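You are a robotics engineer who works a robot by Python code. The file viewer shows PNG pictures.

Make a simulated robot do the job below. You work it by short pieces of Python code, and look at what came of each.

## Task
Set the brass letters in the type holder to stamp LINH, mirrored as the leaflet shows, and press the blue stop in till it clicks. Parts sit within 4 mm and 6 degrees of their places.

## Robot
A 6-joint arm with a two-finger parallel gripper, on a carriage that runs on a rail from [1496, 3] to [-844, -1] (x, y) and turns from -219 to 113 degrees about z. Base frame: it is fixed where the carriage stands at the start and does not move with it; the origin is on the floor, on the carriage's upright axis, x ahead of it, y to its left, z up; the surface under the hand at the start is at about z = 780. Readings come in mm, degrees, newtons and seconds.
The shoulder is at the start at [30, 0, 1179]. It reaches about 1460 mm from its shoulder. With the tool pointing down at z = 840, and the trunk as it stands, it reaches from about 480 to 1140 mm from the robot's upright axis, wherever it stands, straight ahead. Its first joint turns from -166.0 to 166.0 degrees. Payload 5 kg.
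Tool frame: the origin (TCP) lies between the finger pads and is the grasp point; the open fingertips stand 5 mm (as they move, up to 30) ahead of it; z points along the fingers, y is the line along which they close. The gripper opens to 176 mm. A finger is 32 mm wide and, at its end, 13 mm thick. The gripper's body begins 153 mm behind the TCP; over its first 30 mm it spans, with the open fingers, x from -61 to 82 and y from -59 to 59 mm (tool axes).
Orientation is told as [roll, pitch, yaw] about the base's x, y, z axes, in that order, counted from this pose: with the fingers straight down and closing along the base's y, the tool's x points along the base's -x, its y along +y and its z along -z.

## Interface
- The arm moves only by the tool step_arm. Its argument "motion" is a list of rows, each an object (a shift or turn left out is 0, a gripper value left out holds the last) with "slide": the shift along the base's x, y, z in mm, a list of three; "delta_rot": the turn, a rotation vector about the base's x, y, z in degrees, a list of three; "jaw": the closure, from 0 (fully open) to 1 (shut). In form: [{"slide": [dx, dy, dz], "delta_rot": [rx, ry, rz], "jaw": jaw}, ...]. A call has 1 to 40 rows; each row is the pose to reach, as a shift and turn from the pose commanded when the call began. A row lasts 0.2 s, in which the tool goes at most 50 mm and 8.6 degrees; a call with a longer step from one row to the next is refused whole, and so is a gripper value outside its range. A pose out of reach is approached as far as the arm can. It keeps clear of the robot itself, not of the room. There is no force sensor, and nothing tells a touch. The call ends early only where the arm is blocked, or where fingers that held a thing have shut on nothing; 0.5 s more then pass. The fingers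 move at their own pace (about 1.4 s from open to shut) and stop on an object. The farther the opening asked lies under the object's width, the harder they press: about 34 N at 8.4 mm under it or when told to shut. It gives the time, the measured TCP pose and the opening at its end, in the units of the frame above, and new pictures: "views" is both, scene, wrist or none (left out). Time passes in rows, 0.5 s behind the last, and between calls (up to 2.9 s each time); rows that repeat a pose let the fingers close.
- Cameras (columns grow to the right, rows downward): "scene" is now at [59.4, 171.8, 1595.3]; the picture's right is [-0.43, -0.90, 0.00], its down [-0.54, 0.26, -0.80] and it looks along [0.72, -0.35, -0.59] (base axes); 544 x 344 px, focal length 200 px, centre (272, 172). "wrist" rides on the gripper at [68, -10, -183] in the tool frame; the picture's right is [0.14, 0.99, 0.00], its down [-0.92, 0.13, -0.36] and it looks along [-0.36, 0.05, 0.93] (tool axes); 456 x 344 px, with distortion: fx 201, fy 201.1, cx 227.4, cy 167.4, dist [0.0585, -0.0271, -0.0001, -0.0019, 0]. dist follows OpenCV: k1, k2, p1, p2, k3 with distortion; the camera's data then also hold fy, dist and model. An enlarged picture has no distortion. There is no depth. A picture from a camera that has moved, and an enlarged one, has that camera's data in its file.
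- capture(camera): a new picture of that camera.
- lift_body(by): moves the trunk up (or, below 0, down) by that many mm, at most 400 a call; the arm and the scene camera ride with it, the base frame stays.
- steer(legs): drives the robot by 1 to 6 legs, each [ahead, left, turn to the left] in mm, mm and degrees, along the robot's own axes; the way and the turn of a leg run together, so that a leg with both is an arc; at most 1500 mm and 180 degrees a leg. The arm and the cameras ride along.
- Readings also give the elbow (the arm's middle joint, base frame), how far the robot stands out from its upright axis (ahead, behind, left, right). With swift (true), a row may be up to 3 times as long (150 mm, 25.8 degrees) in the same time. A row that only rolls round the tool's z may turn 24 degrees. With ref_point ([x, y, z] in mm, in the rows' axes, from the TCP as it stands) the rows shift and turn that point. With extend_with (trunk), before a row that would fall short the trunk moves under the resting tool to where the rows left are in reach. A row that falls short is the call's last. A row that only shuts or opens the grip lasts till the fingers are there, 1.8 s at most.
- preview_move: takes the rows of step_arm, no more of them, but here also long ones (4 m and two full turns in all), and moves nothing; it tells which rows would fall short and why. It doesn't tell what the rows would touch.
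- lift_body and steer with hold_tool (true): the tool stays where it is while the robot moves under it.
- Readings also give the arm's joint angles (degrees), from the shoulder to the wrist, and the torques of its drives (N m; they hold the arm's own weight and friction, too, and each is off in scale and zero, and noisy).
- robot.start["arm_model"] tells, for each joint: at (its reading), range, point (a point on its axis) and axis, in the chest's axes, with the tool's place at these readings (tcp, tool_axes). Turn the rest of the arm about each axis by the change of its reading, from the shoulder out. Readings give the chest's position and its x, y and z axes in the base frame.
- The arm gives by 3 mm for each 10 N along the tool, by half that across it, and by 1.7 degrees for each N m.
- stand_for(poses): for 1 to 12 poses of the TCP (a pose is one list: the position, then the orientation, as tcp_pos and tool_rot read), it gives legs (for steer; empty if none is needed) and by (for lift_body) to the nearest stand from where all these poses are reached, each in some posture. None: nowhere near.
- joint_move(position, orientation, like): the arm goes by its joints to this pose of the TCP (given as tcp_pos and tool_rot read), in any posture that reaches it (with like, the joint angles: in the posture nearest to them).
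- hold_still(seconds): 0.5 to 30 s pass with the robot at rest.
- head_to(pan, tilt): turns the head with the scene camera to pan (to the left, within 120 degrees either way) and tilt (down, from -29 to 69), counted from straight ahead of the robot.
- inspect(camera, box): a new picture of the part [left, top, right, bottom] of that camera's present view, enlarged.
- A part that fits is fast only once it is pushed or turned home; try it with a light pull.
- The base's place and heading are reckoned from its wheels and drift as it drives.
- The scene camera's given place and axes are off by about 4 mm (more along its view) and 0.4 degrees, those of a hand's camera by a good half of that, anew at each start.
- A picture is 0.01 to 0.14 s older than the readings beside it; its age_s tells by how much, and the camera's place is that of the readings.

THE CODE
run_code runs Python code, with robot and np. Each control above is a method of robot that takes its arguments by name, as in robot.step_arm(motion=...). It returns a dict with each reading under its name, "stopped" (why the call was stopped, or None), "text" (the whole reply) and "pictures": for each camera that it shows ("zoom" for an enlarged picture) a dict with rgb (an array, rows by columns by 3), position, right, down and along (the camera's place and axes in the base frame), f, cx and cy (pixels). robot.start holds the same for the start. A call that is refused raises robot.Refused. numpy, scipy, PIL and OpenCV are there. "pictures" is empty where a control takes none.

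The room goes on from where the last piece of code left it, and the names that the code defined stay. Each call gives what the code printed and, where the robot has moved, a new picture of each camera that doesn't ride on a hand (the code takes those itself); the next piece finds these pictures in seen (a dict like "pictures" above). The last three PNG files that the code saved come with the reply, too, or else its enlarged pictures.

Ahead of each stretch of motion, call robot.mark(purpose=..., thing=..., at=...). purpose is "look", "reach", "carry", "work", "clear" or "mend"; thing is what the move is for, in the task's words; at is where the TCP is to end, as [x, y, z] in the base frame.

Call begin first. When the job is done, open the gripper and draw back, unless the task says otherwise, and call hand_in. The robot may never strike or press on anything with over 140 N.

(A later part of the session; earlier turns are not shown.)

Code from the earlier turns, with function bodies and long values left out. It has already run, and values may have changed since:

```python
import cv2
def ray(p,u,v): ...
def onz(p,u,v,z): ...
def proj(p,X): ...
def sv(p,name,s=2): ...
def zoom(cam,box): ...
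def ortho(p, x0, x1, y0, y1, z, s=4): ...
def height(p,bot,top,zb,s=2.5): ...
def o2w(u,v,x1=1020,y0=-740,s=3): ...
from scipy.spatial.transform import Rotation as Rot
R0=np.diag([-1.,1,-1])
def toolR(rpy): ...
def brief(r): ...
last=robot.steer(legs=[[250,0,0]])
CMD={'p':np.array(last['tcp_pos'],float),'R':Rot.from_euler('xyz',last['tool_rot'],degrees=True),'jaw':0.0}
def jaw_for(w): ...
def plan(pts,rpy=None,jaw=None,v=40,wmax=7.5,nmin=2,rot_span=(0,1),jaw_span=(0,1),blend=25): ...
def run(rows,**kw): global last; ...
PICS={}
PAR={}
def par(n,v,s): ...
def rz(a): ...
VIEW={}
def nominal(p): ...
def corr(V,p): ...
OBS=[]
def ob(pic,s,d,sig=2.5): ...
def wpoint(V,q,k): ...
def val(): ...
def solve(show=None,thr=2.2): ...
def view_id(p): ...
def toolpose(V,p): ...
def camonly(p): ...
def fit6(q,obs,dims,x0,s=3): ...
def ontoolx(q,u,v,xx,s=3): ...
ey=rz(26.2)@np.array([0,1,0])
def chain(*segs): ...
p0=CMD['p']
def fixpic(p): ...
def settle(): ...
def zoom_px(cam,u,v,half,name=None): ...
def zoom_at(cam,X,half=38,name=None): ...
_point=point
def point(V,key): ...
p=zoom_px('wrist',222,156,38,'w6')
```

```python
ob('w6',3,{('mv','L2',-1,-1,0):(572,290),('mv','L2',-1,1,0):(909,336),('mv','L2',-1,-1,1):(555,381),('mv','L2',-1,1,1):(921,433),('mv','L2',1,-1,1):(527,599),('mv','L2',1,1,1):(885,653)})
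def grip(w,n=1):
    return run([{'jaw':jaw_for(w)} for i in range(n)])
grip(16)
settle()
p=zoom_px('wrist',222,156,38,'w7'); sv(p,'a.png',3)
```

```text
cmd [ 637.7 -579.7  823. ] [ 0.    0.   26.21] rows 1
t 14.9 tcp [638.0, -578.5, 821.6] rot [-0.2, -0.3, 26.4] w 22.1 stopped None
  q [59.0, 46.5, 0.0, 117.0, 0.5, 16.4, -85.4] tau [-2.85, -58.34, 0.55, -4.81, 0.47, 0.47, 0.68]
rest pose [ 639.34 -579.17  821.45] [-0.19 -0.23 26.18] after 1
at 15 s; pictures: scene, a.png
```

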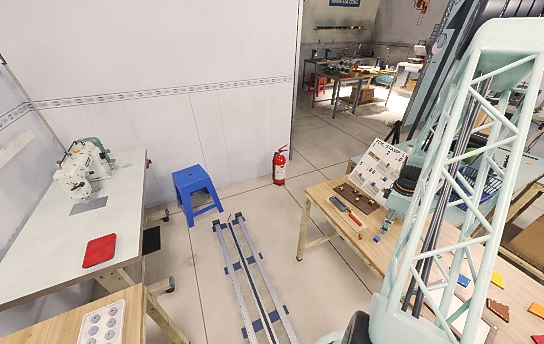

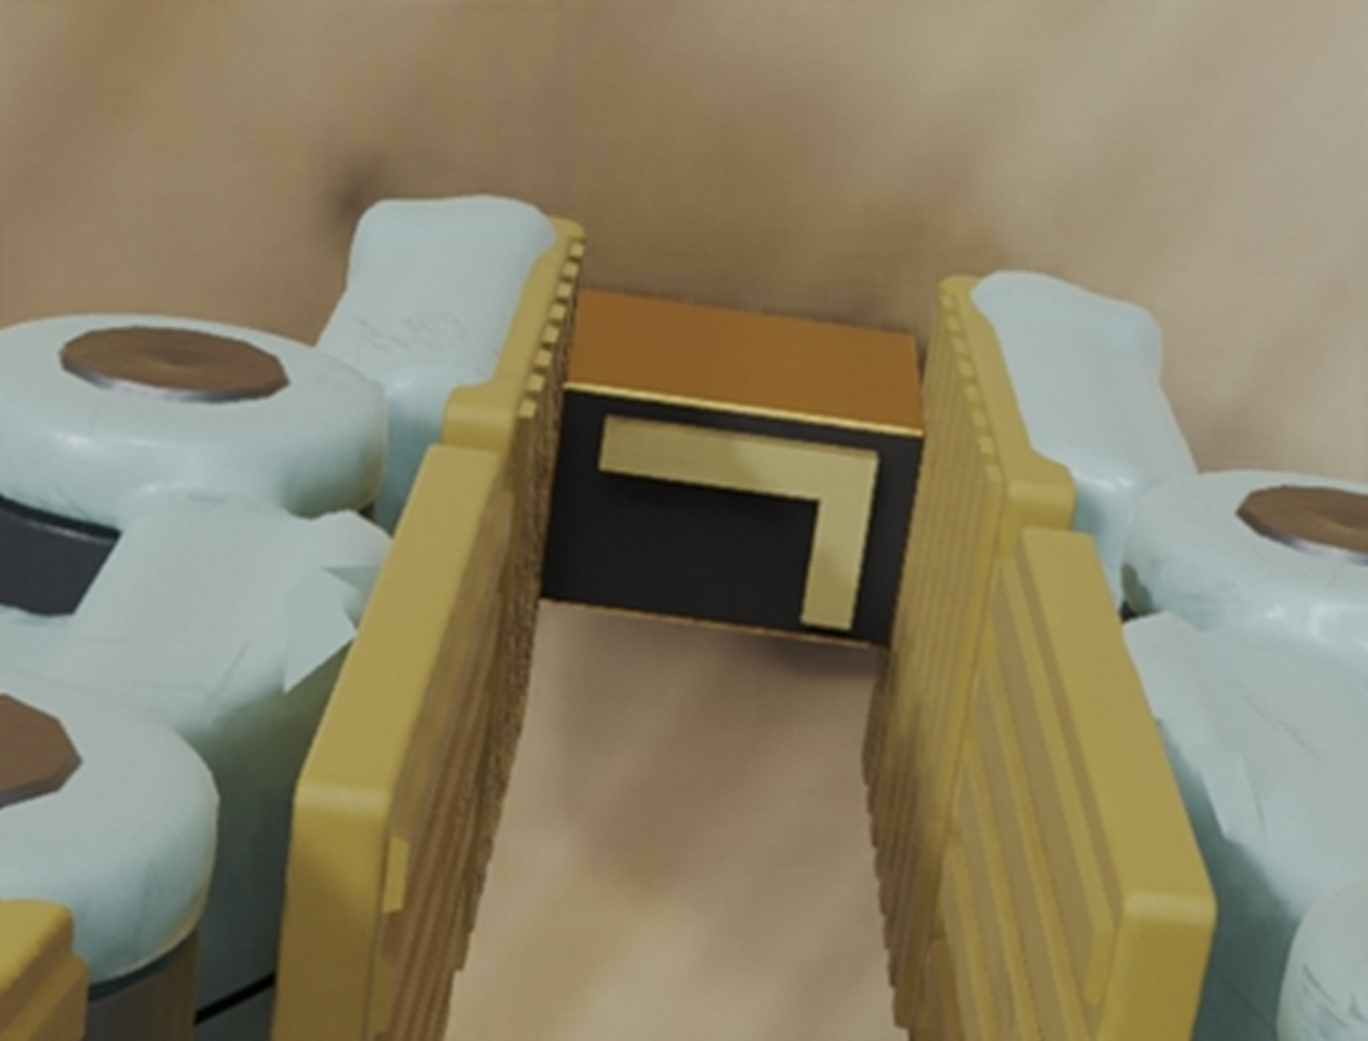

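```python
robot.mark(purpose='carry',thing='brass letter L',at=[839,-497.8,834])
p0=CMD['p']
run(plan([p0+[0,0,58],[841,-497.8,885],[841,-497.8,857]],rpy=[0,0,0],v=35,rot_span=(0.1,0.8),blend=35))
c=settle(); sv(c,'c.png',2)
p=zoom_px('wrist',222,146,38,'w8'); sv(p,'a.png',3)
p=zoom_px('wrist',214,200,38,'w8b'); sv(p,'b.png',3)
```

```text
cmd [ 841.  -497.8  857. ] [0. 0. 0.] rows 12
t 17.8 tcp [839.6, -497.3, 855.4] rot [0.2, -0.1, -0.2] w 22.1 stopped None
  q [42.3, 46.5, 0.0, 107.7, 0.5, 25.8, -42.2] tau [-2.71, -59.14, -0.65, -8.12, 0.21, 0.95, 1.03]
rest pose [ 840.37 -497.73  857.15] [ 0.16 -0.1  -0.2 ] after 1
at 18 s; pictures: scene, c.png, a.png, b.png
```

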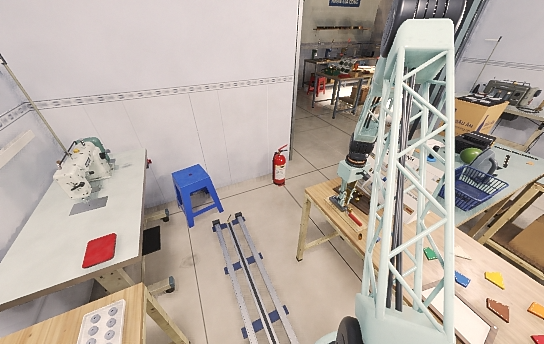

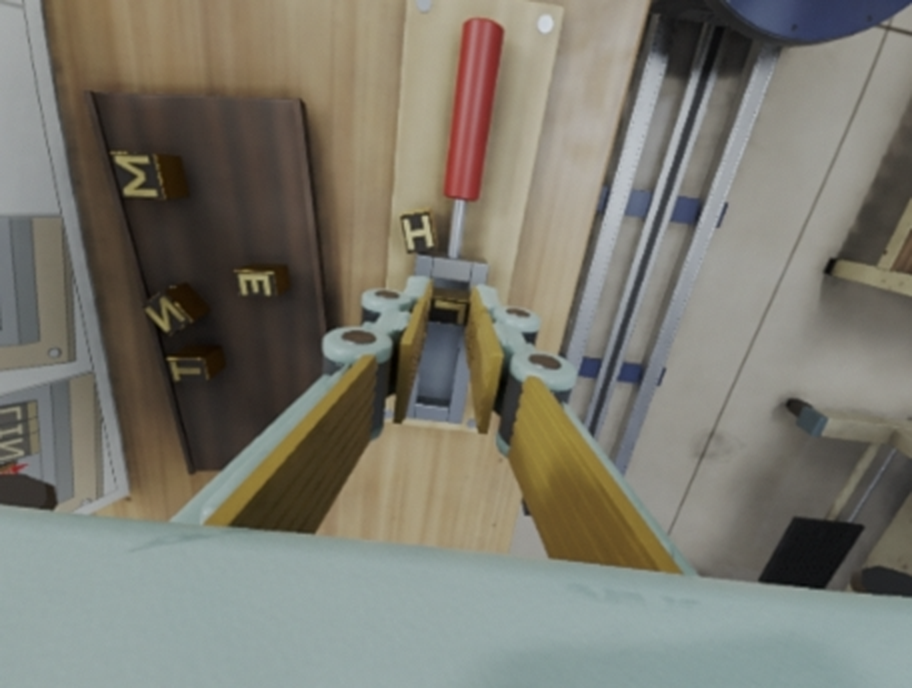

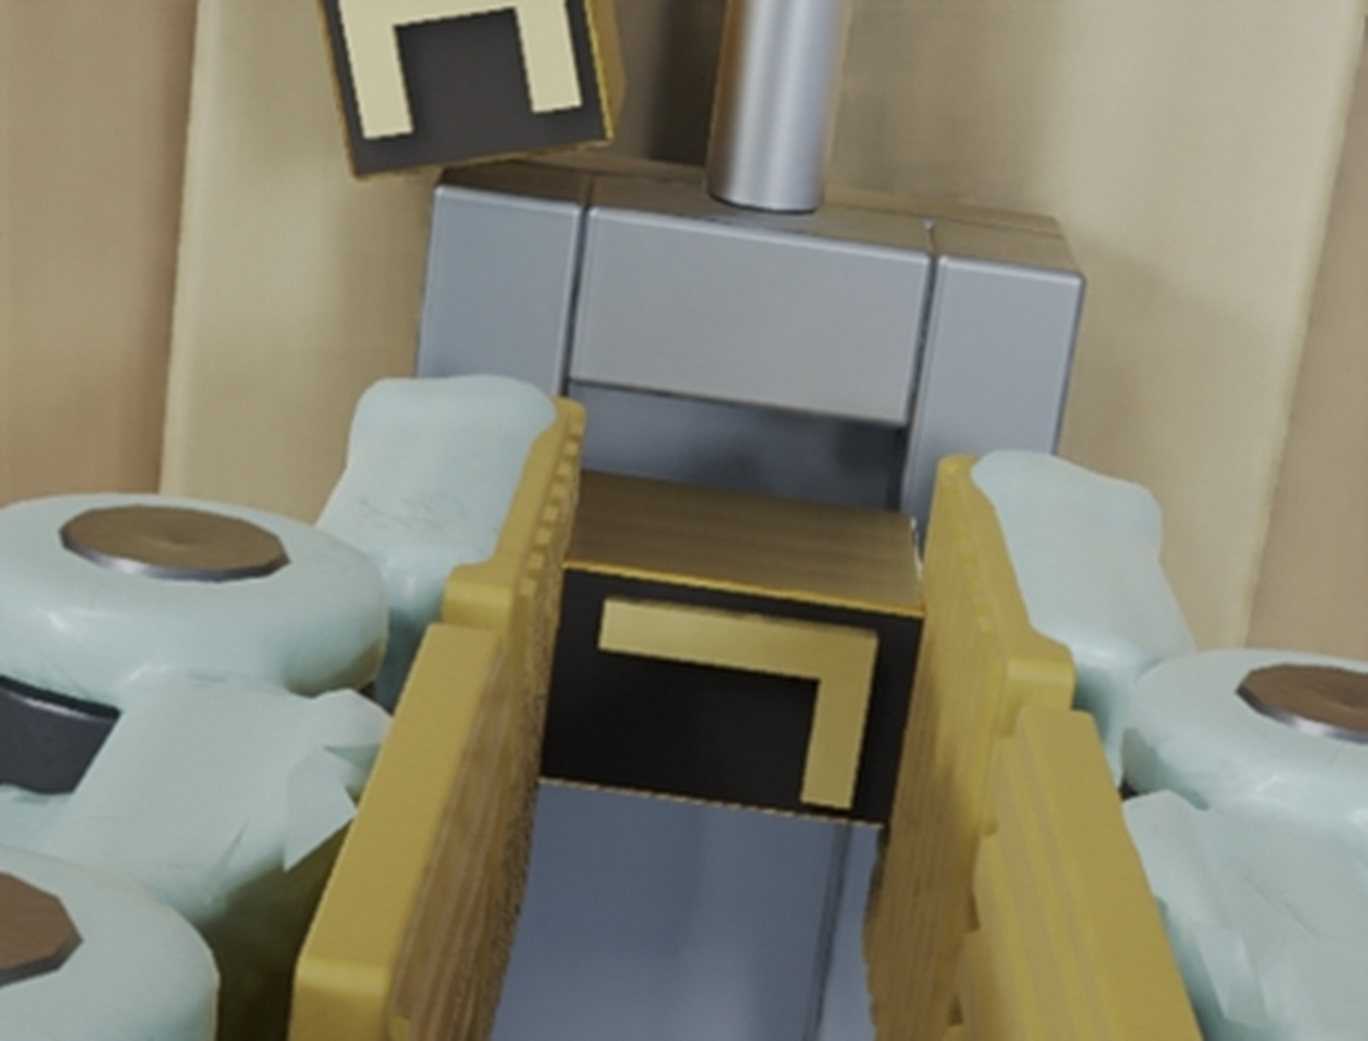

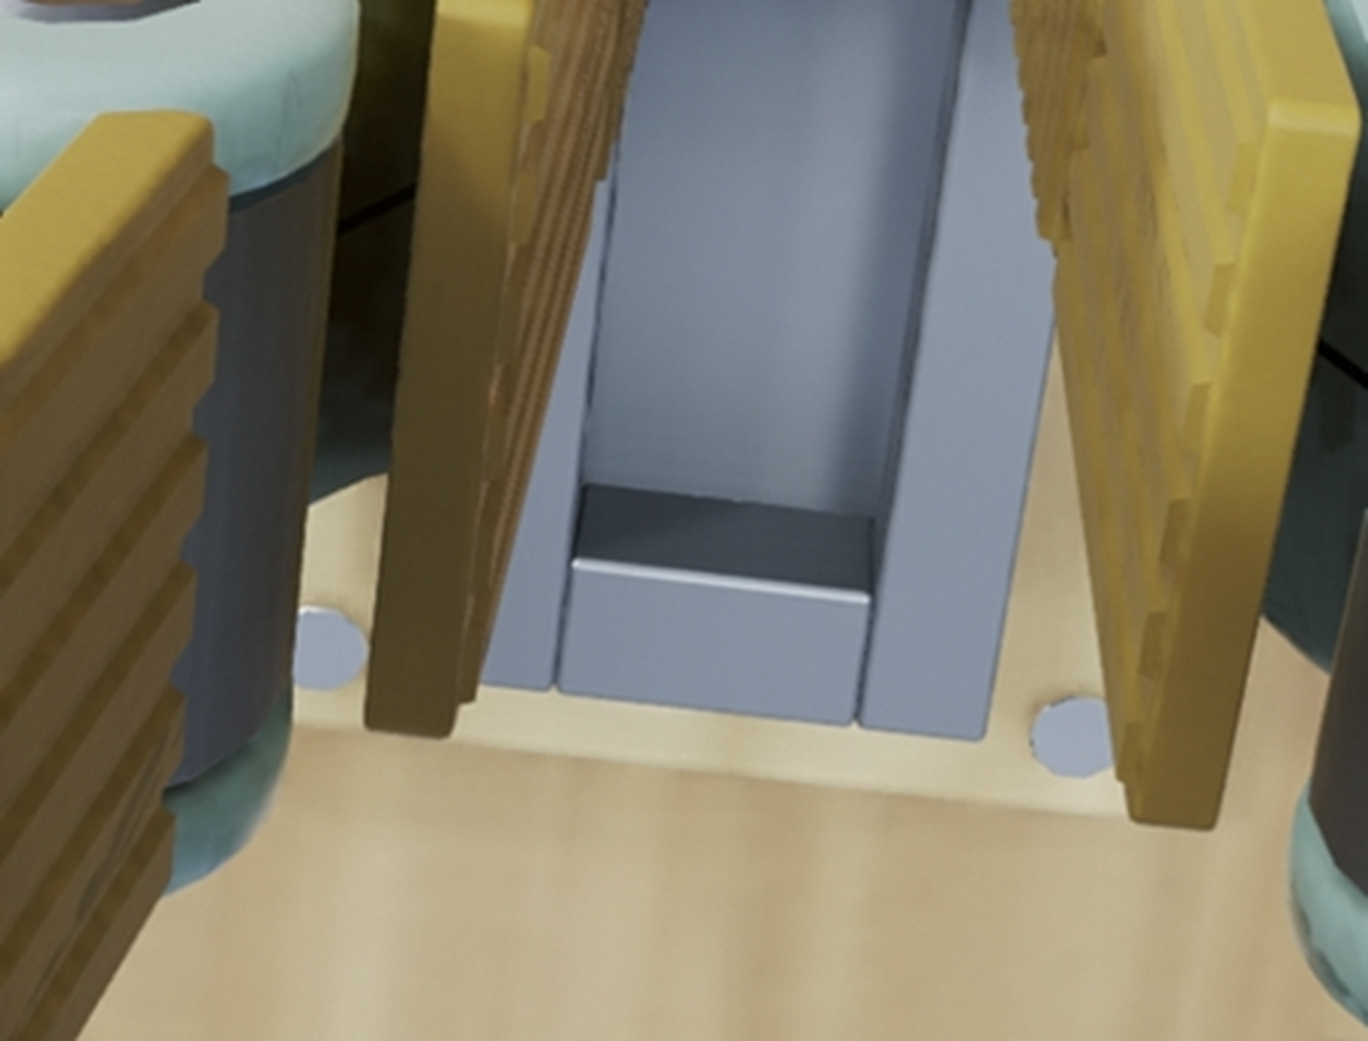

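```python
p=zoom_px('wrist',222,112,38,'w8H'); sv(p,'a.png',3)
p=zoom_px('wrist',104,162,46,'w8N'); sv(p,'b.png',3)
p=zoom_px('wrist',240,20,46,'w8s'); sv(p,'c.png',2)
```

```text
at 18 s; pictures: a.png, b.png, c.png
```

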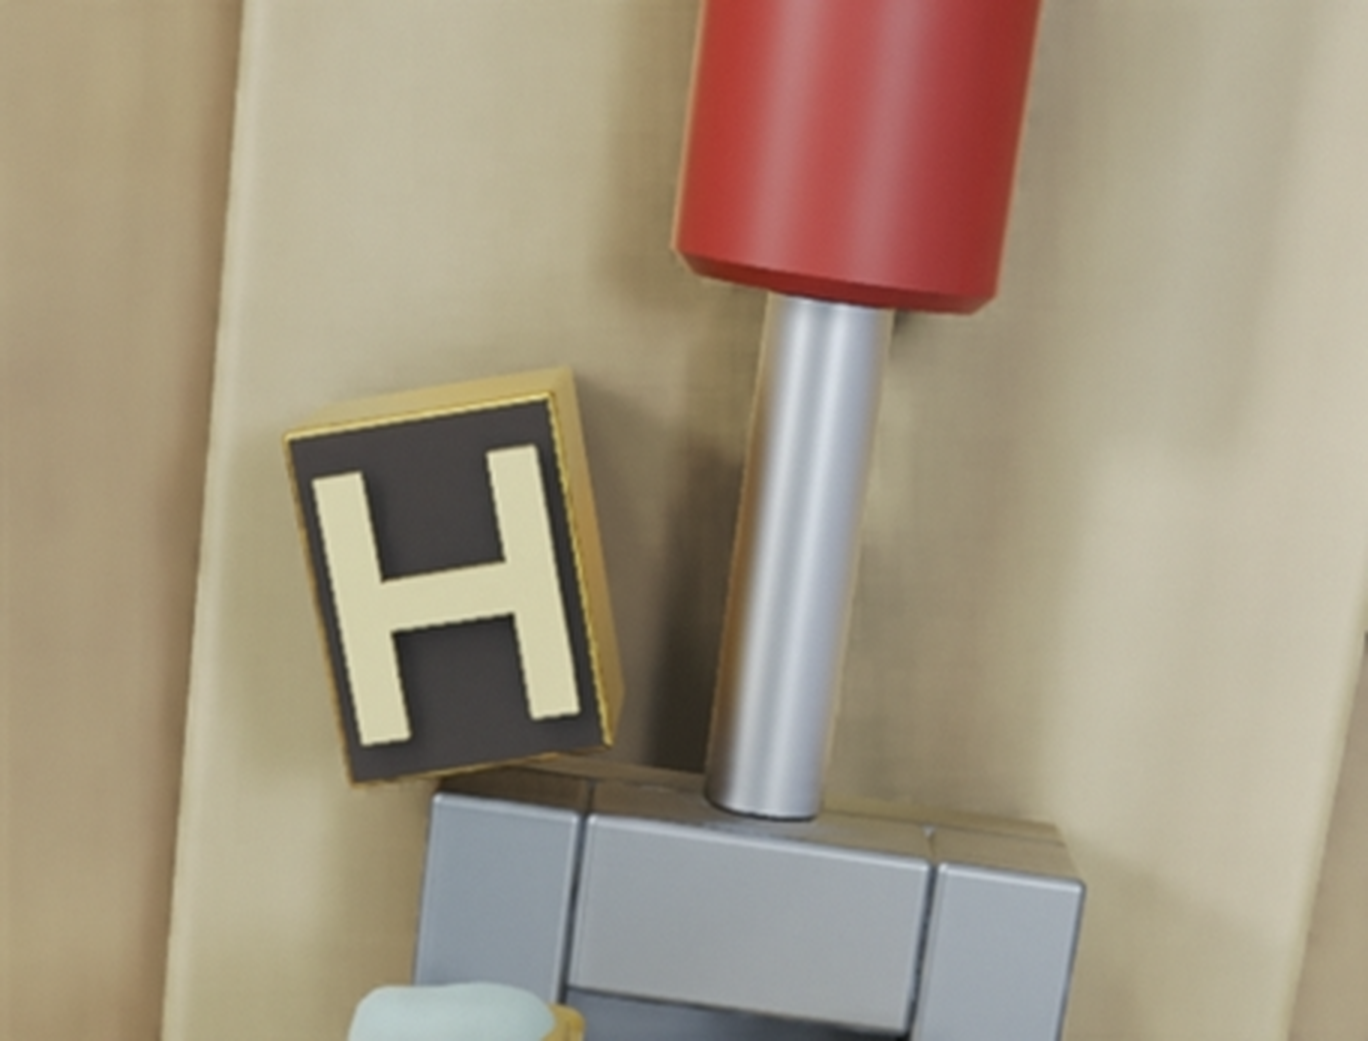

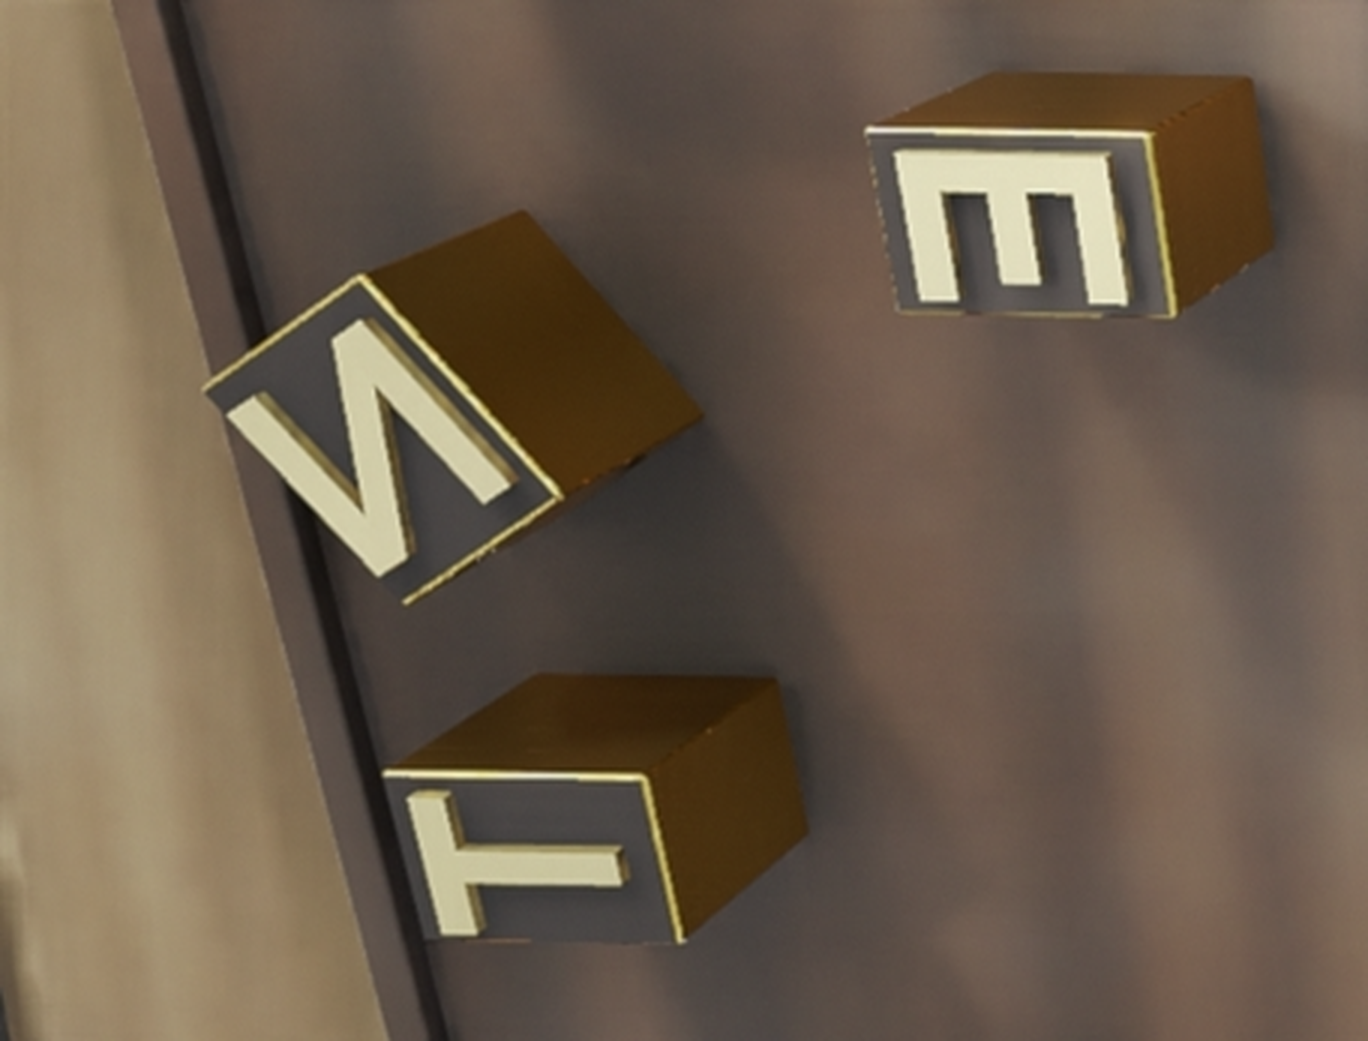

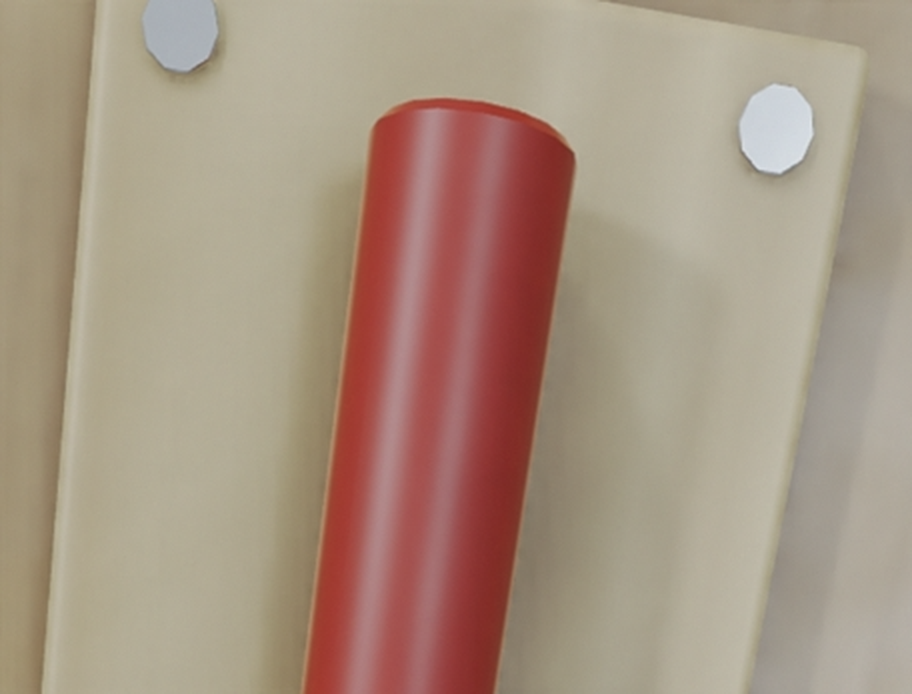

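```python
_point2=point
def point(V,key):
    if key[0]=='Ps':
        ex,sy=key[1:]
        return np.array([V['Px'],V['Py'],V['zt']+V['hb']])+rz(V['Pa'])@np.array([ex*V['pl']+(2*ex-1)*V['we'],sy*V['pw']/2,V['hh']])
    return _point2(V,key)
def newheld(n,x=0,z=-22.5):
    par('g'+n+'x',x,5);par('g'+n+'y',0,0.25);par('g'+n+'z',z,1.0)
    for a in 'xyz': par('g'+n+'r'+a,0,0.6)
newheld('L',-1.3,-22.3)
PAR['dl'][1:]=[21.95,0.1]
ob('w8',3,{('Ps',0,-1):(588,203),('Ps',0,1):(933,253),('Pi',0,-1,1):(568,379),('Pi',0,1,1):(909,427),('Po',0,-1,1):(435,182),('Po',0,1,1):(1086,274),('Po',0,1,0):(1057,218),
  ('held','L',-1,-1,0):(578,471),('held','L',-1,1,0):(912,517),('held','L',-1,-1,1):(562,563),('held','L',-1,1,1):(927,612),('held','L',1,-1,1):(535,780),('held','L',1,1,1):(890,829)})
ob('w8b',3,{('Ps',1,-1):(554,689),('Ps',1,1):(857,724),('Pi',1,-1,1):(572,560),('Pi',1,1,1):(875,594),('Pi',1,-1,0):(585,484),('Pi',1,1,0):(875,519),('Po',1,1,1):(986,742)})
ob('w8H',3,{('H',-1,1,1):(282,435),('H',1,1,1):(552,391),('H',1,-1,1):(612,747),('H',-1,-1,1):(351,787),('H',1,1,0):(571,367)})
ob('w8N',3,{('N',-1,-1,1):(362,273),('N',1,-1,1):(202,389),('N',1,1,1):(403,605),('N',-1,1,1):(563,496),('N',-1,-1,0):(524,209),('N',-1,1,0):(705,412),
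 ('T',-1,-1,1):(383,771),('T',-1,1,1):(648,774),('T',1,1,1):(686,943),('T',-1,-1,0):(535,673),('T',-1,1,0):(777,678),('T',1,1,0):(809,832),
 ('E',-1,-1,1):(864,127),('E',-1,1,1):(1154,132),('E',1,1,1):(1177,319),('E',1,-1,1):(899,314),('E',-1,-1,0):(995,71),('E',-1,1,0):(1252,77),('E',1,1,0):(1275,245)})
ob('w8s',2,{('pt','s1','z'):(180,28),('pt','s2','z'):(776,128)})
ob('w1_H',3,{('Ps',0,-1):(628,624),('Ps',0,1):(845,729)},3)
solve()
def pocketframe(V): return np.array([V['Px'],V['Py'],V['zt']+V['hb']+V['hh']]),rz(V['Pa'])
def held_report(n,pic):
    V=val(); q=corr(V,PICS[pic]); O,Rp=pocketframe(V)
    print('tool',q['T'],Rot.from_matrix(q['R']@R0).as_euler('xyz',degrees=True),'cmd',CMD['p'],'pocket top',O,'half width',V['pw']/2)
    for sx in (-1,1):
        for sy in (-1,1): print(sx,sy,'bottom',Rp.T@(wpoint(V,q,('held',n,sx,sy,0))-O),'top',Rp.T@(wpoint(V,q,('held',n,sx,sy,1))-O))
held_report('L','w8')
```

```text
rms 0.5482898832432948
  out w5_B ('B', 1, 1, 0) [2.66 1.44]
cx -0.88(0.40); rx -0.13(0.09); cy 2.40(0.37); ry -0.03(0.09); cz -0.26(0.72); rz -0.21(0.07); zt 778.53(0.88); hb 7.74(0.72); hl 21.31(0.15); dl 21.83(0.06); hB 20.12(0.25); dB 21.38(0.12); wB 23.12(0.14); fw 15.69(0.11); e176 4.76(0.52); e50 29.62(0.57); pad -0.01(0.15); hh 19.36(0.25); pw 22.67(0.12); pl 87.61(0.34); ww 9.83(0.10); we 11.49(0.11); pd 11.02(0.33); htray 7.11(1.05); Lx 659.25(0.37); Ly -602.00(0.29); La 26.17(0.44); wL 13.69(0.09); Ix 660.03(0.46); Iy -452.58(0.50); Ia 49.35(0.95); wI 11.50(0.47); Hx 804.57(0.47); Hy -520.18(0.35); Ha 106.59(0.28); wH 16.80(0.13); Nx 872.70(0.66); Ny -661.66(0.78); Na -50.19(0.38); wN 18.00(0.23); Bx 617.82(0.34); By -513.22(0.38); Ba 99.82(0.23); Px 828.79(0.53); Py -498.82(0.38); Pa 0.07(0.11); Tx 909.09(0.78); Ty -653.03(0.75); Ta 6.96(0.48);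 wT 15.83(0.23); Ex 847.25(0.56); Ey -609.96(0.57); Ea 6.76(0.36); wE 14.90(0.17); k1x 639.64(0.37); k1y -607.64(0.30); k3x 642.34(0.44); k3y -470.82(0.51); s1x 696.43(0.41); s1y -529.97(0.36); s2x 696.16(0.49); s2y -467.82(0.46); s1z 786.53(0.88); s2z 786.60(0.95); L2x 638.00(0.35); L2y -579.83(0.29); L2a 26.02(0.23); gLx -0.80(0.31); gLy -0.01(0.11); gLz -22.70(0.81); gLrx -0.16(0.33); gLry 0.08(0.35); gLrz -0.04(0.29)
tool [ 840.65 -497.8   856.67] [ 0.18 -0.12 -0.21] cmd [ 841.  -497.8  857. ] pocket top [ 828.79 -498.82  805.64] half width 11.333178701085238
-1 -1 bottom [ 4.22 -9.81  7.01] top [ 4.2  -9.81 28.32]
-1 1 bottom [ 4.34 12.02  7.02] top [ 4.32 12.02 28.33]
1 -1 bottom [17.91 -9.88  7.02] top [17.9  -9.89 28.33]
1 1 bottom [18.03 11.95  7.03] top [18.02 11.94 28.34]
at 18 s; pictures: none, as the robot has not moved
```

```python
run(plan([CMD['p']+[-2.6,-1.1,-5]],rpy=[0,0,0.25],v=4))
settle()
p=zoom_px('wrist',222,146,38,'w9'); sv(p,'a.png',3)
p=zoom_px('wrist',214,200,38,'w9b')
def track(src,dst,keys=None,half=16,search=22,add=True,verbose=True):
    """carry the observations of picture src over to dst by template matching"""
    V=val(); qs=corr(V,PICS[src]); qd=corr(V,PICS[dst]); out={}
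    gs=cv2.resize(cv2.cvtColor(PICS[src]['rgb'],cv2.COLOR_RGB2GRAY).astype(np.float32),None,fx=3,fy=3,interpolation=cv2.INTER_CUBIC)
    gd=cv2.resize(cv2.cvtColor(PICS[dst]['rgb'],cv2.COLOR_RGB2GRAY).astype(np.float32),None,fx=3,fy=3,interpolation=cv2.INTER_CUBIC)
    for pic,k,uv,s in list(OBS):
        if pic!=src or (keys and not keys(k)): continue
        pr=(uv+proj(qd,wpoint(V,qd,k))[0]-proj(qs,wpoint(V,qs,k))[0])*3
        t=cv2.getRectSubPix(gs,(2*half+1,2*half+1),tuple(float(x) for x in uv*3))
        n=2*(half+search)+1
        w=cv2.getRectSubPix(gd,(n,n),tuple(float(x) for x in pr))
        m=cv2.matchTemplate(w,t,cv2.TM_CCOEFF_NORMED); _,sc,_,l=cv2.minMaxLoc(m)
        f=pr+np.array(l)-search
        if verbose: print(k,f,'shift',np.array(l)-search,'%.2f'%sc)
        if sc>0.85: out[k]=f
    if add: ob(dst,3,out)
    return out
o1=track('w8','w9',add=False); o2=track('w8b','w9b',add=False)
```

```text
cmd [ 838.4 -498.9  852. ] [0.   0.   0.25] rows 2
t 18.6 tcp [838.2, -499.1, 851.0] rot [0.2, 0.0, 0.3] w 22.1 stopped None
  q [42.5, 46.9, 0.0, 107.8, 0.4, 25.4, -42.8] tau [-2.3, -60.96, 0.96, -7.39, 0.46, 0.68, 0.64]
rest pose [ 840.09 -499.14  851.83] [ 0.05 -0.11  0.27] after 1
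('Ps', 0, -1) [609.34 249.17] shift [ 0 21] 0.98
('Ps', 0, 1) [960.13 301.95] shift [ 0 20] 0.98
('Pi', 0, -1, 1) [590.14 427.66] shift [ 3 21] 0.84
('Pi', 0, 1, 1) [932.74 477.31] shift [-1 19] 0.95
('Po', 0, -1, 1) [453.78 226.52] shift [ 0 21] 0.99
('Po', 0, 1, 1) [1114.58  324.56] shift [-1 20] 0.98
('Po', 0, 1, 0) [1083.67  265.57] shift [-1 20] 0.99
('held', 'L', -1, -1, 0) [579. 471.] shift [1 0] 0.98
('held', 'L', -1, 1, 0) [934. 539.] shift [22 22] 0.52
('held', 'L', -1, -1, 1) [562. 563.] shift [0 0] 0.99
('held', 'L', -1, 1, 1) [927. 612.] shift [0 0] 0.97
('held', 'L', 1, -1, 1) [535. 780.] shift [0 0] 1.00
('held', 'L', 1, 1, 1) [890. 829.] shift [0 0] 0.97
('Ps', 1, -1) [556.3  749.07] shift [-1 17] 1.00
('Ps', 1, 1) [862.67 786.91] shift [-2 17] 1.00
('Pi', 1, -1, 1) [575.9  618.76] shift [-1 17] 0.98
('Pi', 1, 1, 1) [883.39 655.68] shift [-1 17] 0.99
('Pi', 1, -1, 0) [589.23 540.11] shift [-1 17] 0.98
('Pi', 1, 1, 0) [884.37 578.92] shift [ 0 18] 0.97
('Po', 1, 1, 1) [994.52 805.13] shift [-1 16] 1.00
at 19 s; pictures: scene, a.png
```

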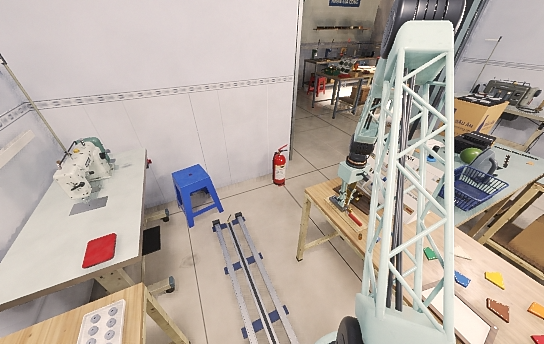

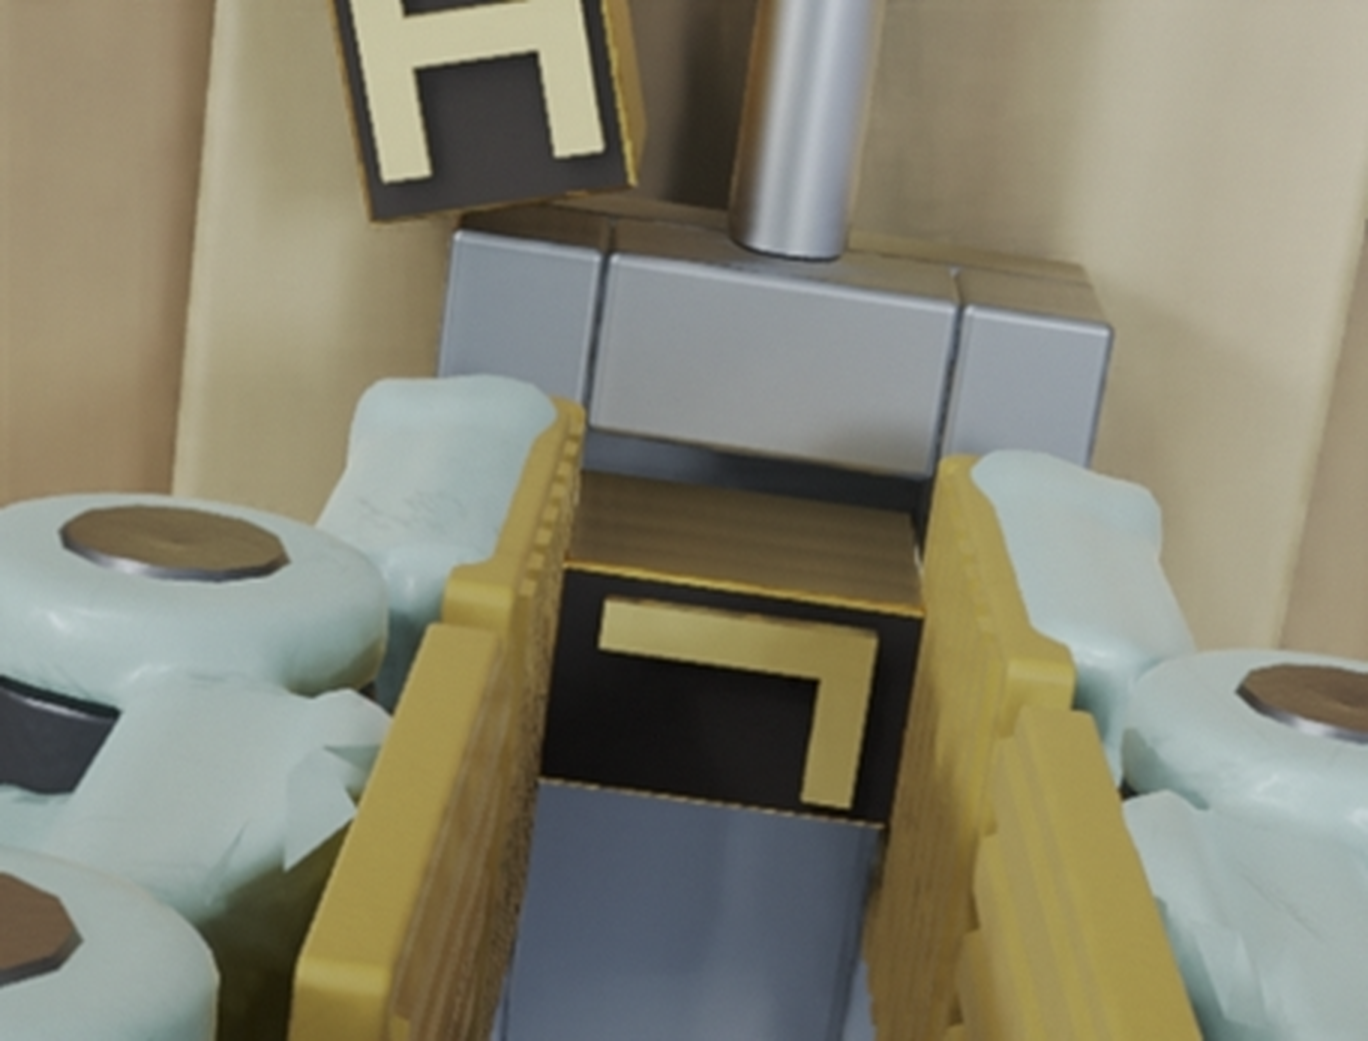

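```python
def view_id(p):
    k=tuple(np.round(np.r_[p['tcp'],p['rot']],1))
    if k not in VIEW:
        for k2 in list(VIEW):
            if np.abs(np.array(k2)-np.array(k)).max()<0.11: VIEW[k]=VIEW[k2]; return VIEW[k]
        VIEW[k]='v%d'%len(VIEW)
        for a in 'xyz': par(VIEW[k]+'t'+a,0,0.65); par(VIEW[k]+'r'+a,0,0.08)
    return VIEW[k]
for n in PAR:
    if n[0]=='v': PAR[n][2]=0.65 if n[-2]=='t' else 0.08
o1[('held','L',-1,1,0)]=(912,517); o1[('Pi',0,-1,1)]=(588,427)
ob('w9',3,o1); ob('w9b',3,o2)
solve(lambda n:n[0] in 'Ppgzh')
held_report('L','w9')
```

```text
rms 0.5361597518662622
  out w5_B ('B', 1, 1, 0) [2.53 1.47]
zt 778.62(0.89); hb 7.38(0.75); hl 21.34(0.15); hB 20.13(0.25); pad 0.02(0.15); hh 19.41(0.24); pw 22.70(0.11); pl 87.68(0.32); pd 10.92(0.23); htray 6.92(1.06); Px 829.31(0.54); Py -498.67(0.39); Pa 0.04(0.10); gLx -0.74(0.30); gLy -0.01(0.10); gLz -22.87(0.77); gLrx -0.13(0.26); gLry 0.12(0.29); gLrz -0.06(0.23)
tool [ 839.41 -499.15  851.39] [ 0.05 -0.07  0.27] cmd [ 838.4 -498.9  852. ] pocket top [ 829.31 -498.67  805.41] half width 11.35039437365037
-1 -1 bottom [  2.53 -11.45   1.79] top [  2.55 -11.42  23.14]
-1 1 bottom [ 2.46 10.39  1.76] top [ 2.48 10.42 23.11]
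1 -1 bottom [ 16.26 -11.41   1.78] top [ 16.28 -11.38  23.12]
1 1 bottom [16.19 10.43  1.75] top [16.21 10.46 23.09]
at 19 s; pictures: none, as the robot has not moved
```

```python
p0=CMD['p']
run(plan([p0+[-0.8,0.5,-1],p0+[-0.9,0.5,-5]],rpy=[0,0,0.1],v=2.5,rot_span=(0,0.3),blend=0.3))
settle()
p=zoom_px('wrist',222,146,38,'w10'); sv(p,'a.png',3)
p=zoom_px('wrist',214,200,38,'w10b')
o1=track('w9','w10',search=32,keys=lambda k:not(k[0]=='held' and k[-1]==0) and k[0]!='Pi'); o2=track('w9b','w10b',search=32,verbose=False)
solve(lambda n:n[0] in 'Ppgzh')
held_report('L','w10')
```

```text
cmd [ 837.5 -498.4  847. ] [0.  0.  0.1] rows 3
t 19.6 tcp [836.4, -499.0, 846.6] rot [0.1, -0.1, 0.4] w 22.1 stopped None
  q [42.5, 47.3, 0.0, 107.8, 0.4, 25.0, -42.8] tau [-1.72, -61.15, 1.24, -6.93, 0.23, 0.47, 0.89]
rest pose [ 838.11 -498.2   845.17] [ 0.2  -0.11  0.32] after 1
('Ps', 0, -1) [602.17 271.53] shift [ 16 -15] 0.99
('Ps', 0, 1) [960.49 325.38] shift [ 15 -15] 0.99
('Po', 0, -1, 1) [444.76 248.39] shift [ 18 -15] 0.99
('Po', 0, 1, 1) [1117.53  348.46] shift [ 14 -15] 0.99
('Po', 0, 1, 0) [1086.2   286.94] shift [ 14 -13] 1.00
('held', 'L', -1, -1, 1) [562. 563.] shift [0 0] 0.99
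('held', 'L', -1, 1, 1) [927. 612.] shift [0 0] 0.98
('held', 'L', 1, -1, 1) [535. 780.] shift [0 0] 0.99
('held', 'L', 1, 1, 1) [890. 829.] shift [0 0] 0.99
rms 0.5308478170031548
  out w5_B ('B', 1, 1, 0) [2.52 1.46]
zt 778.53(0.88); hb 7.34(0.74); hl 21.35(0.15); hB 20.15(0.25); pad 0.02(0.15); hh 19.39(0.24); pw 22.70(0.10); pl 87.57(0.30); pd 10.92(0.19); htray 6.77(1.05); Px 829.06(0.48); Py -498.49(0.34); Pa 0.08(0.09); gLx -0.71(0.29); gLy -0.00(0.10); gLz -22.93(0.75); gLrx -0.13(0.25); gLry 0.15(0.27); gLrz -0.05(0.20)
tool [ 838.77 -498.87  845.94] [ 0.18 -0.12  0.29] cmd [ 837.5 -498.4  847. ] pocket top [ 829.06 -498.49  805.25] half width 11.347996732774531
-1 -1 bottom [  2.2  -11.25  -3.6 ] top [  2.21 -11.27  17.75]
-1 1 bottom [ 2.13 10.59 -3.58] top [ 2.14 10.57 17.77]
1 -1 bottom [ 15.94 -11.21  -3.61] top [ 15.95 -11.23  17.74]
1 1 bottom [15.88 10.63 -3.59] top [15.89 10.61 17.76]
at 20 s; pictures: scene, a.png
```

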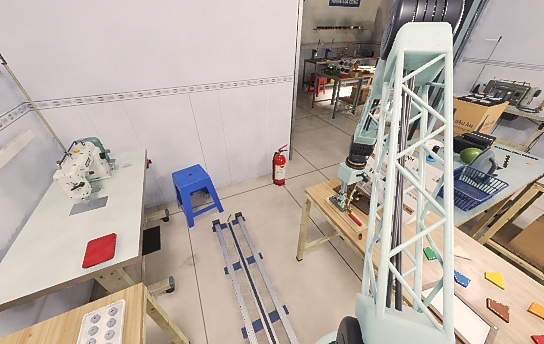

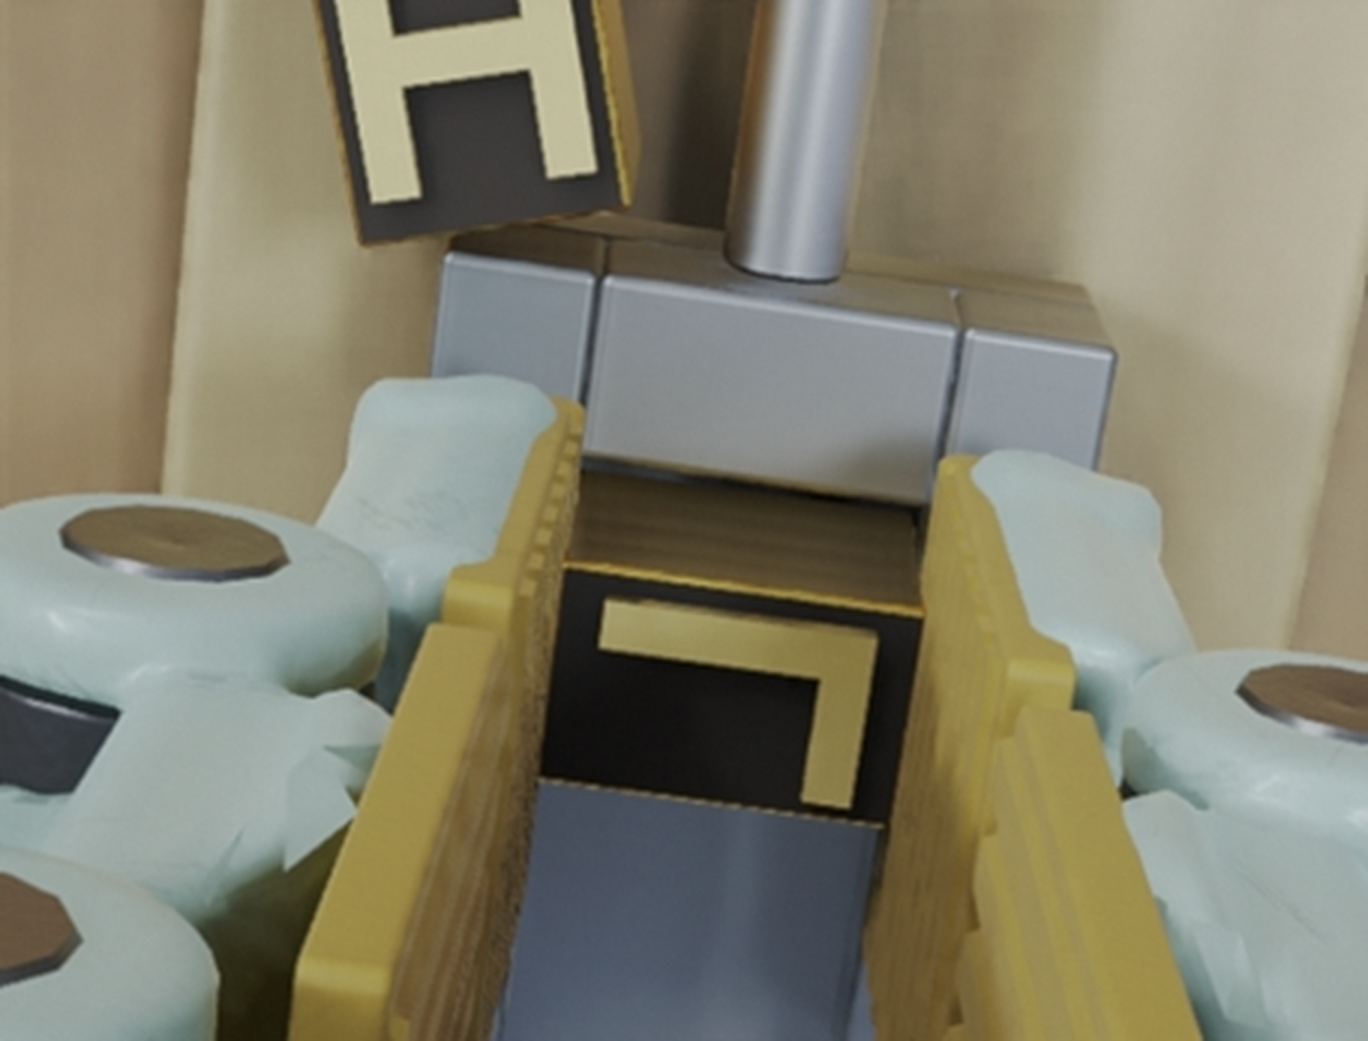

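```python
p0=CMD['p']
run(plan([p0+[-2.0,0.2,-7.5]],v=3))
settle()
p=zoom_px('wrist',222,146,38,'w11'); sv(p,'a.png',2)
p=zoom_px('wrist',214,200,38,'w11b')
o1=track('w10','w11',search=36); o2=track('w10b','w11b',search=36,verbose=False)
solve(lambda n:n[0] in 'Ppgzh')
held_report('L','w11')
p=zoom_at('scene',[845,-500,810],16); sv(p,'b.png',2)
```

```text
cmd [ 835.5 -498.2  839.5] [0.  0.  0.1] rows 4
t 20.9 tcp [837.2, -498.5, 837.6] rot [0.1, -0.1, 0.4] w 22.1 stopped None
  q [42.5, 47.8, 0.0, 108.0, 0.4, 24.3, -42.9] tau [-2.94, -60.2, 0.62, -8.18, 0.19, 0.9, 0.94]
rest pose [ 837.45 -499.45  837.94] [ 0.14 -0.1   0.33] after 1
('Ps', 0, -1) [583.27 316.38] shift [-21  -5] 0.99
('Ps', 0, 1) [951.9  371.85] shift [-22  -5] 0.99
('Po', 0, -1, 1) [420.88 293.53] shift [-21  -4] 0.98
('Po', 0, 1, 1) [1113.77  395.61] shift [-22  -5] 0.98
('Po', 0, 1, 0) [1081.44  328.44] shift [-21  -5] 0.99
('held', 'L', -1, -1, 1) [562. 563.] shift [0 0] 0.98
('held', 'L', -1, 1, 1) [927. 612.] shift [0 0] 1.00
('held', 'L', 1, -1, 1) [535. 780.] shift [0 0] 1.00
('held', 'L', 1, 1, 1) [890. 829.] shift [0 0] 1.00
rms 0.530253953068213
  out w5_B ('B', 1, 1, 0) [2.49 1.48]
zt 778.57(0.87); hb 7.34(0.74); hl 21.36(0.15); hB 20.16(0.25); pad 0.03(0.15); hh 19.37(0.23); pw 22.70(0.09); pl 87.50(0.29); pd 10.97(0.16); htray 6.71(1.05); Px 828.97(0.44); Py -498.75(0.31); Pa 0.06(0.08); gLx -0.72(0.28); gLy -0.00(0.10); gLz -22.94(0.74); gLrx -0.14(0.25); gLry 0.17(0.26); gLrz -0.07(0.18)
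tool [ 837.42 -498.42  838.35] [ 0.15 -0.09  0.31] cmd [ 835.5 -498.2  839.5] pocket top [ 828.97 -498.75  805.28] half width 11.348227898267343
-1 -1 bottom [  0.89 -10.55 -11.21] top [  0.92 -10.55  10.14]
-1 1 bottom [  0.83  11.28 -11.21] top [ 0.86 11.28 10.15]
1 -1 bottom [ 14.65 -10.51 -11.23] top [ 14.68 -10.51  10.12]
1 1 bottom [ 14.58  11.32 -11.23] top [14.61 11.32 10.13]
at 21 s; pictures: scene, a.png, b.png
```

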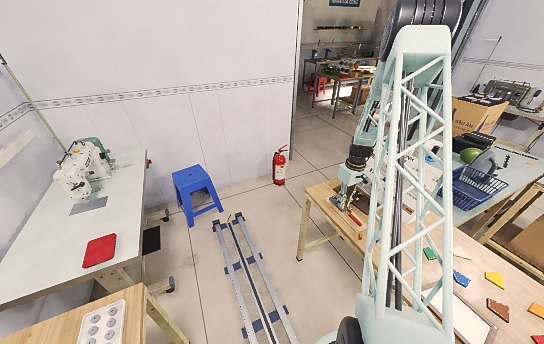

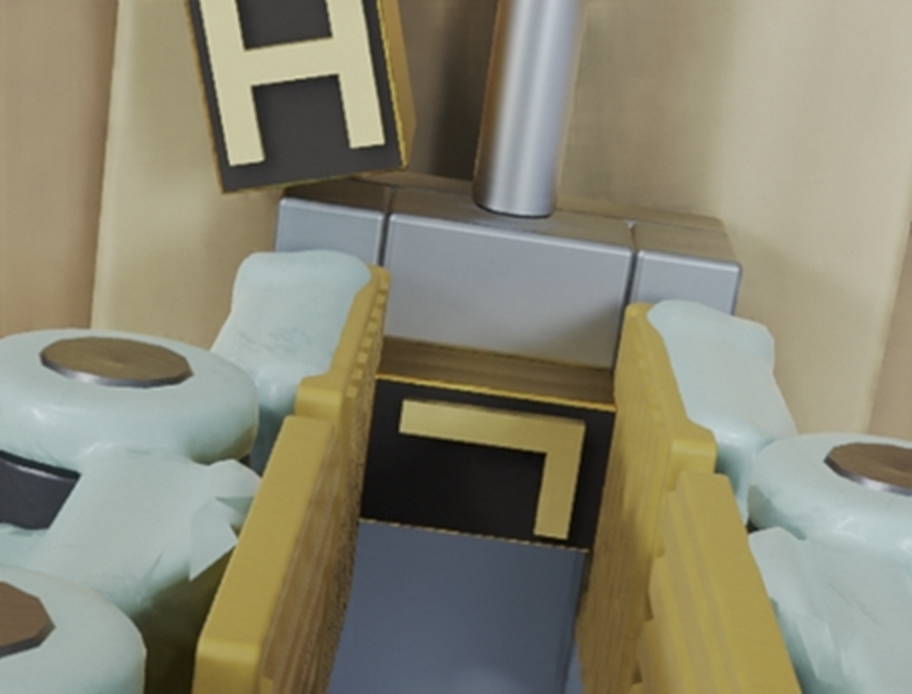

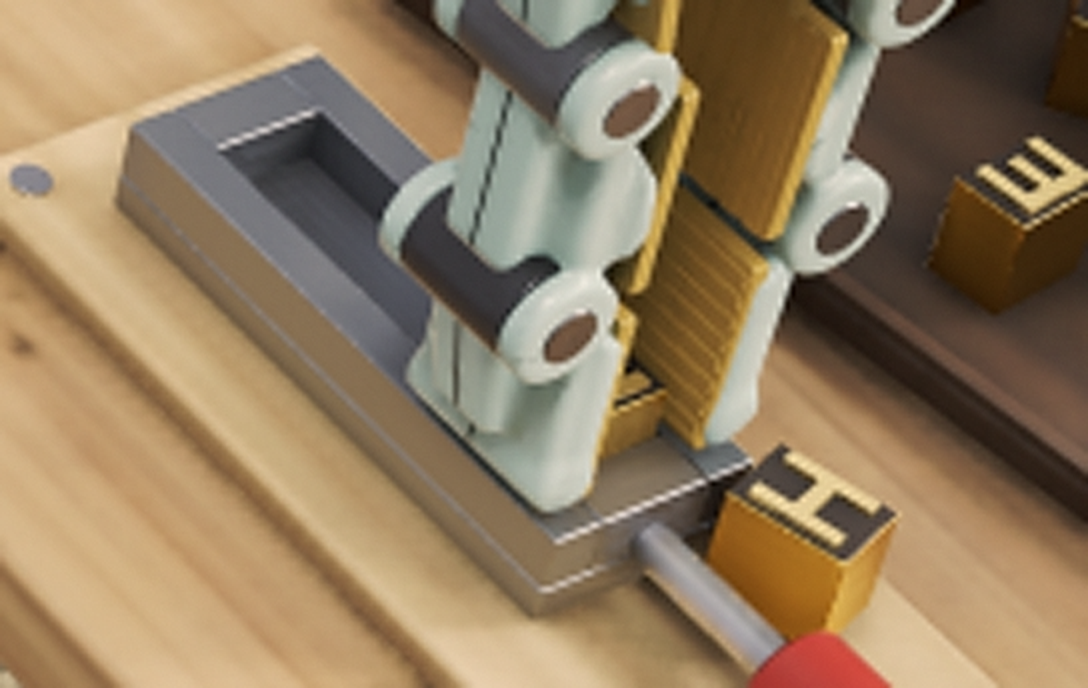

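```python
run([{'slide':[-0.6,-0.1,-0.4]}])
robot.mark(purpose='clear',thing='brass letter L',at=list(CMD['p']+[0,0,30]))
grip(31)
settle(); p=zoom_px('wrist',222,146,38,'w12'); sv(p,'b.png',2)
V=val()
robot.mark(purpose='reach',thing='brass letter I',at=[V['Ix'],V['Iy'],823])
p0=CMD['p']
run(plan([p0+[0,0,42],[V['Ix'],V['Iy'],872],[V['Ix'],V['Iy'],843]],rpy=[0,0,V['Ia']],jaw=jaw_for(38),v=35,rot_span=(0.15,0.85),jaw_span=(0.3,0.6),blend=25))
c=settle()
p=zoom_px('wrist',222,156,38,'w13'); sv(p,'a.png',3)
```

```text
cmd [ 834.9 -498.3  839.1] [0.  0.  0.1] rows 1
t 21.2 tcp [837.1, -498.5, 837.6] rot [0.1, -0.1, 0.3] w 22.1 stopped None
  q [42.5, 47.8, 0.0, 108.1, 0.4, 24.1, -42.9] tau [-2.13, -58.96, 1.02, -5.37, 0.48, 1.58, 0.73]
cmd [ 834.9 -498.3  839.1] [0.  0.  0.1] rows 1
t 22.0 tcp [833.6, -498.3, 839.0] rot [0.2, -0.3, 0.4] w 31.3 stopped None
  q [42.6, 47.7, 0.0, 108.4, 0.6, 23.8, -43.1] tau [-3.5, -60.78, 0.75, -6.43, 0.45, 0.72, 0.97]
rest pose [ 834.59 -499.03  837.69] [ 0.01 -0.32  0.2 ] after 1
cmd [ 659.94 -452.47  843.  ] [ 0.    0.   49.15] rows 13
t 25.0 tcp [661.1, -452.1, 843.6] rot [-0.1, -0.3, 49.3] w 36.5 stopped None
  q [50.7, 41.9, 0.0, 128.6, 1.3, 9.4, -100.7] tau [-2.77, -51.96, 0.18, -2.91, 0.55, 0.67, 0.81]
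rest pose [ 662.7  -452.1   842.98] [-0.2  -0.26 49.11] after 1
at 25 s; pictures: scene, b.png, a.png
```

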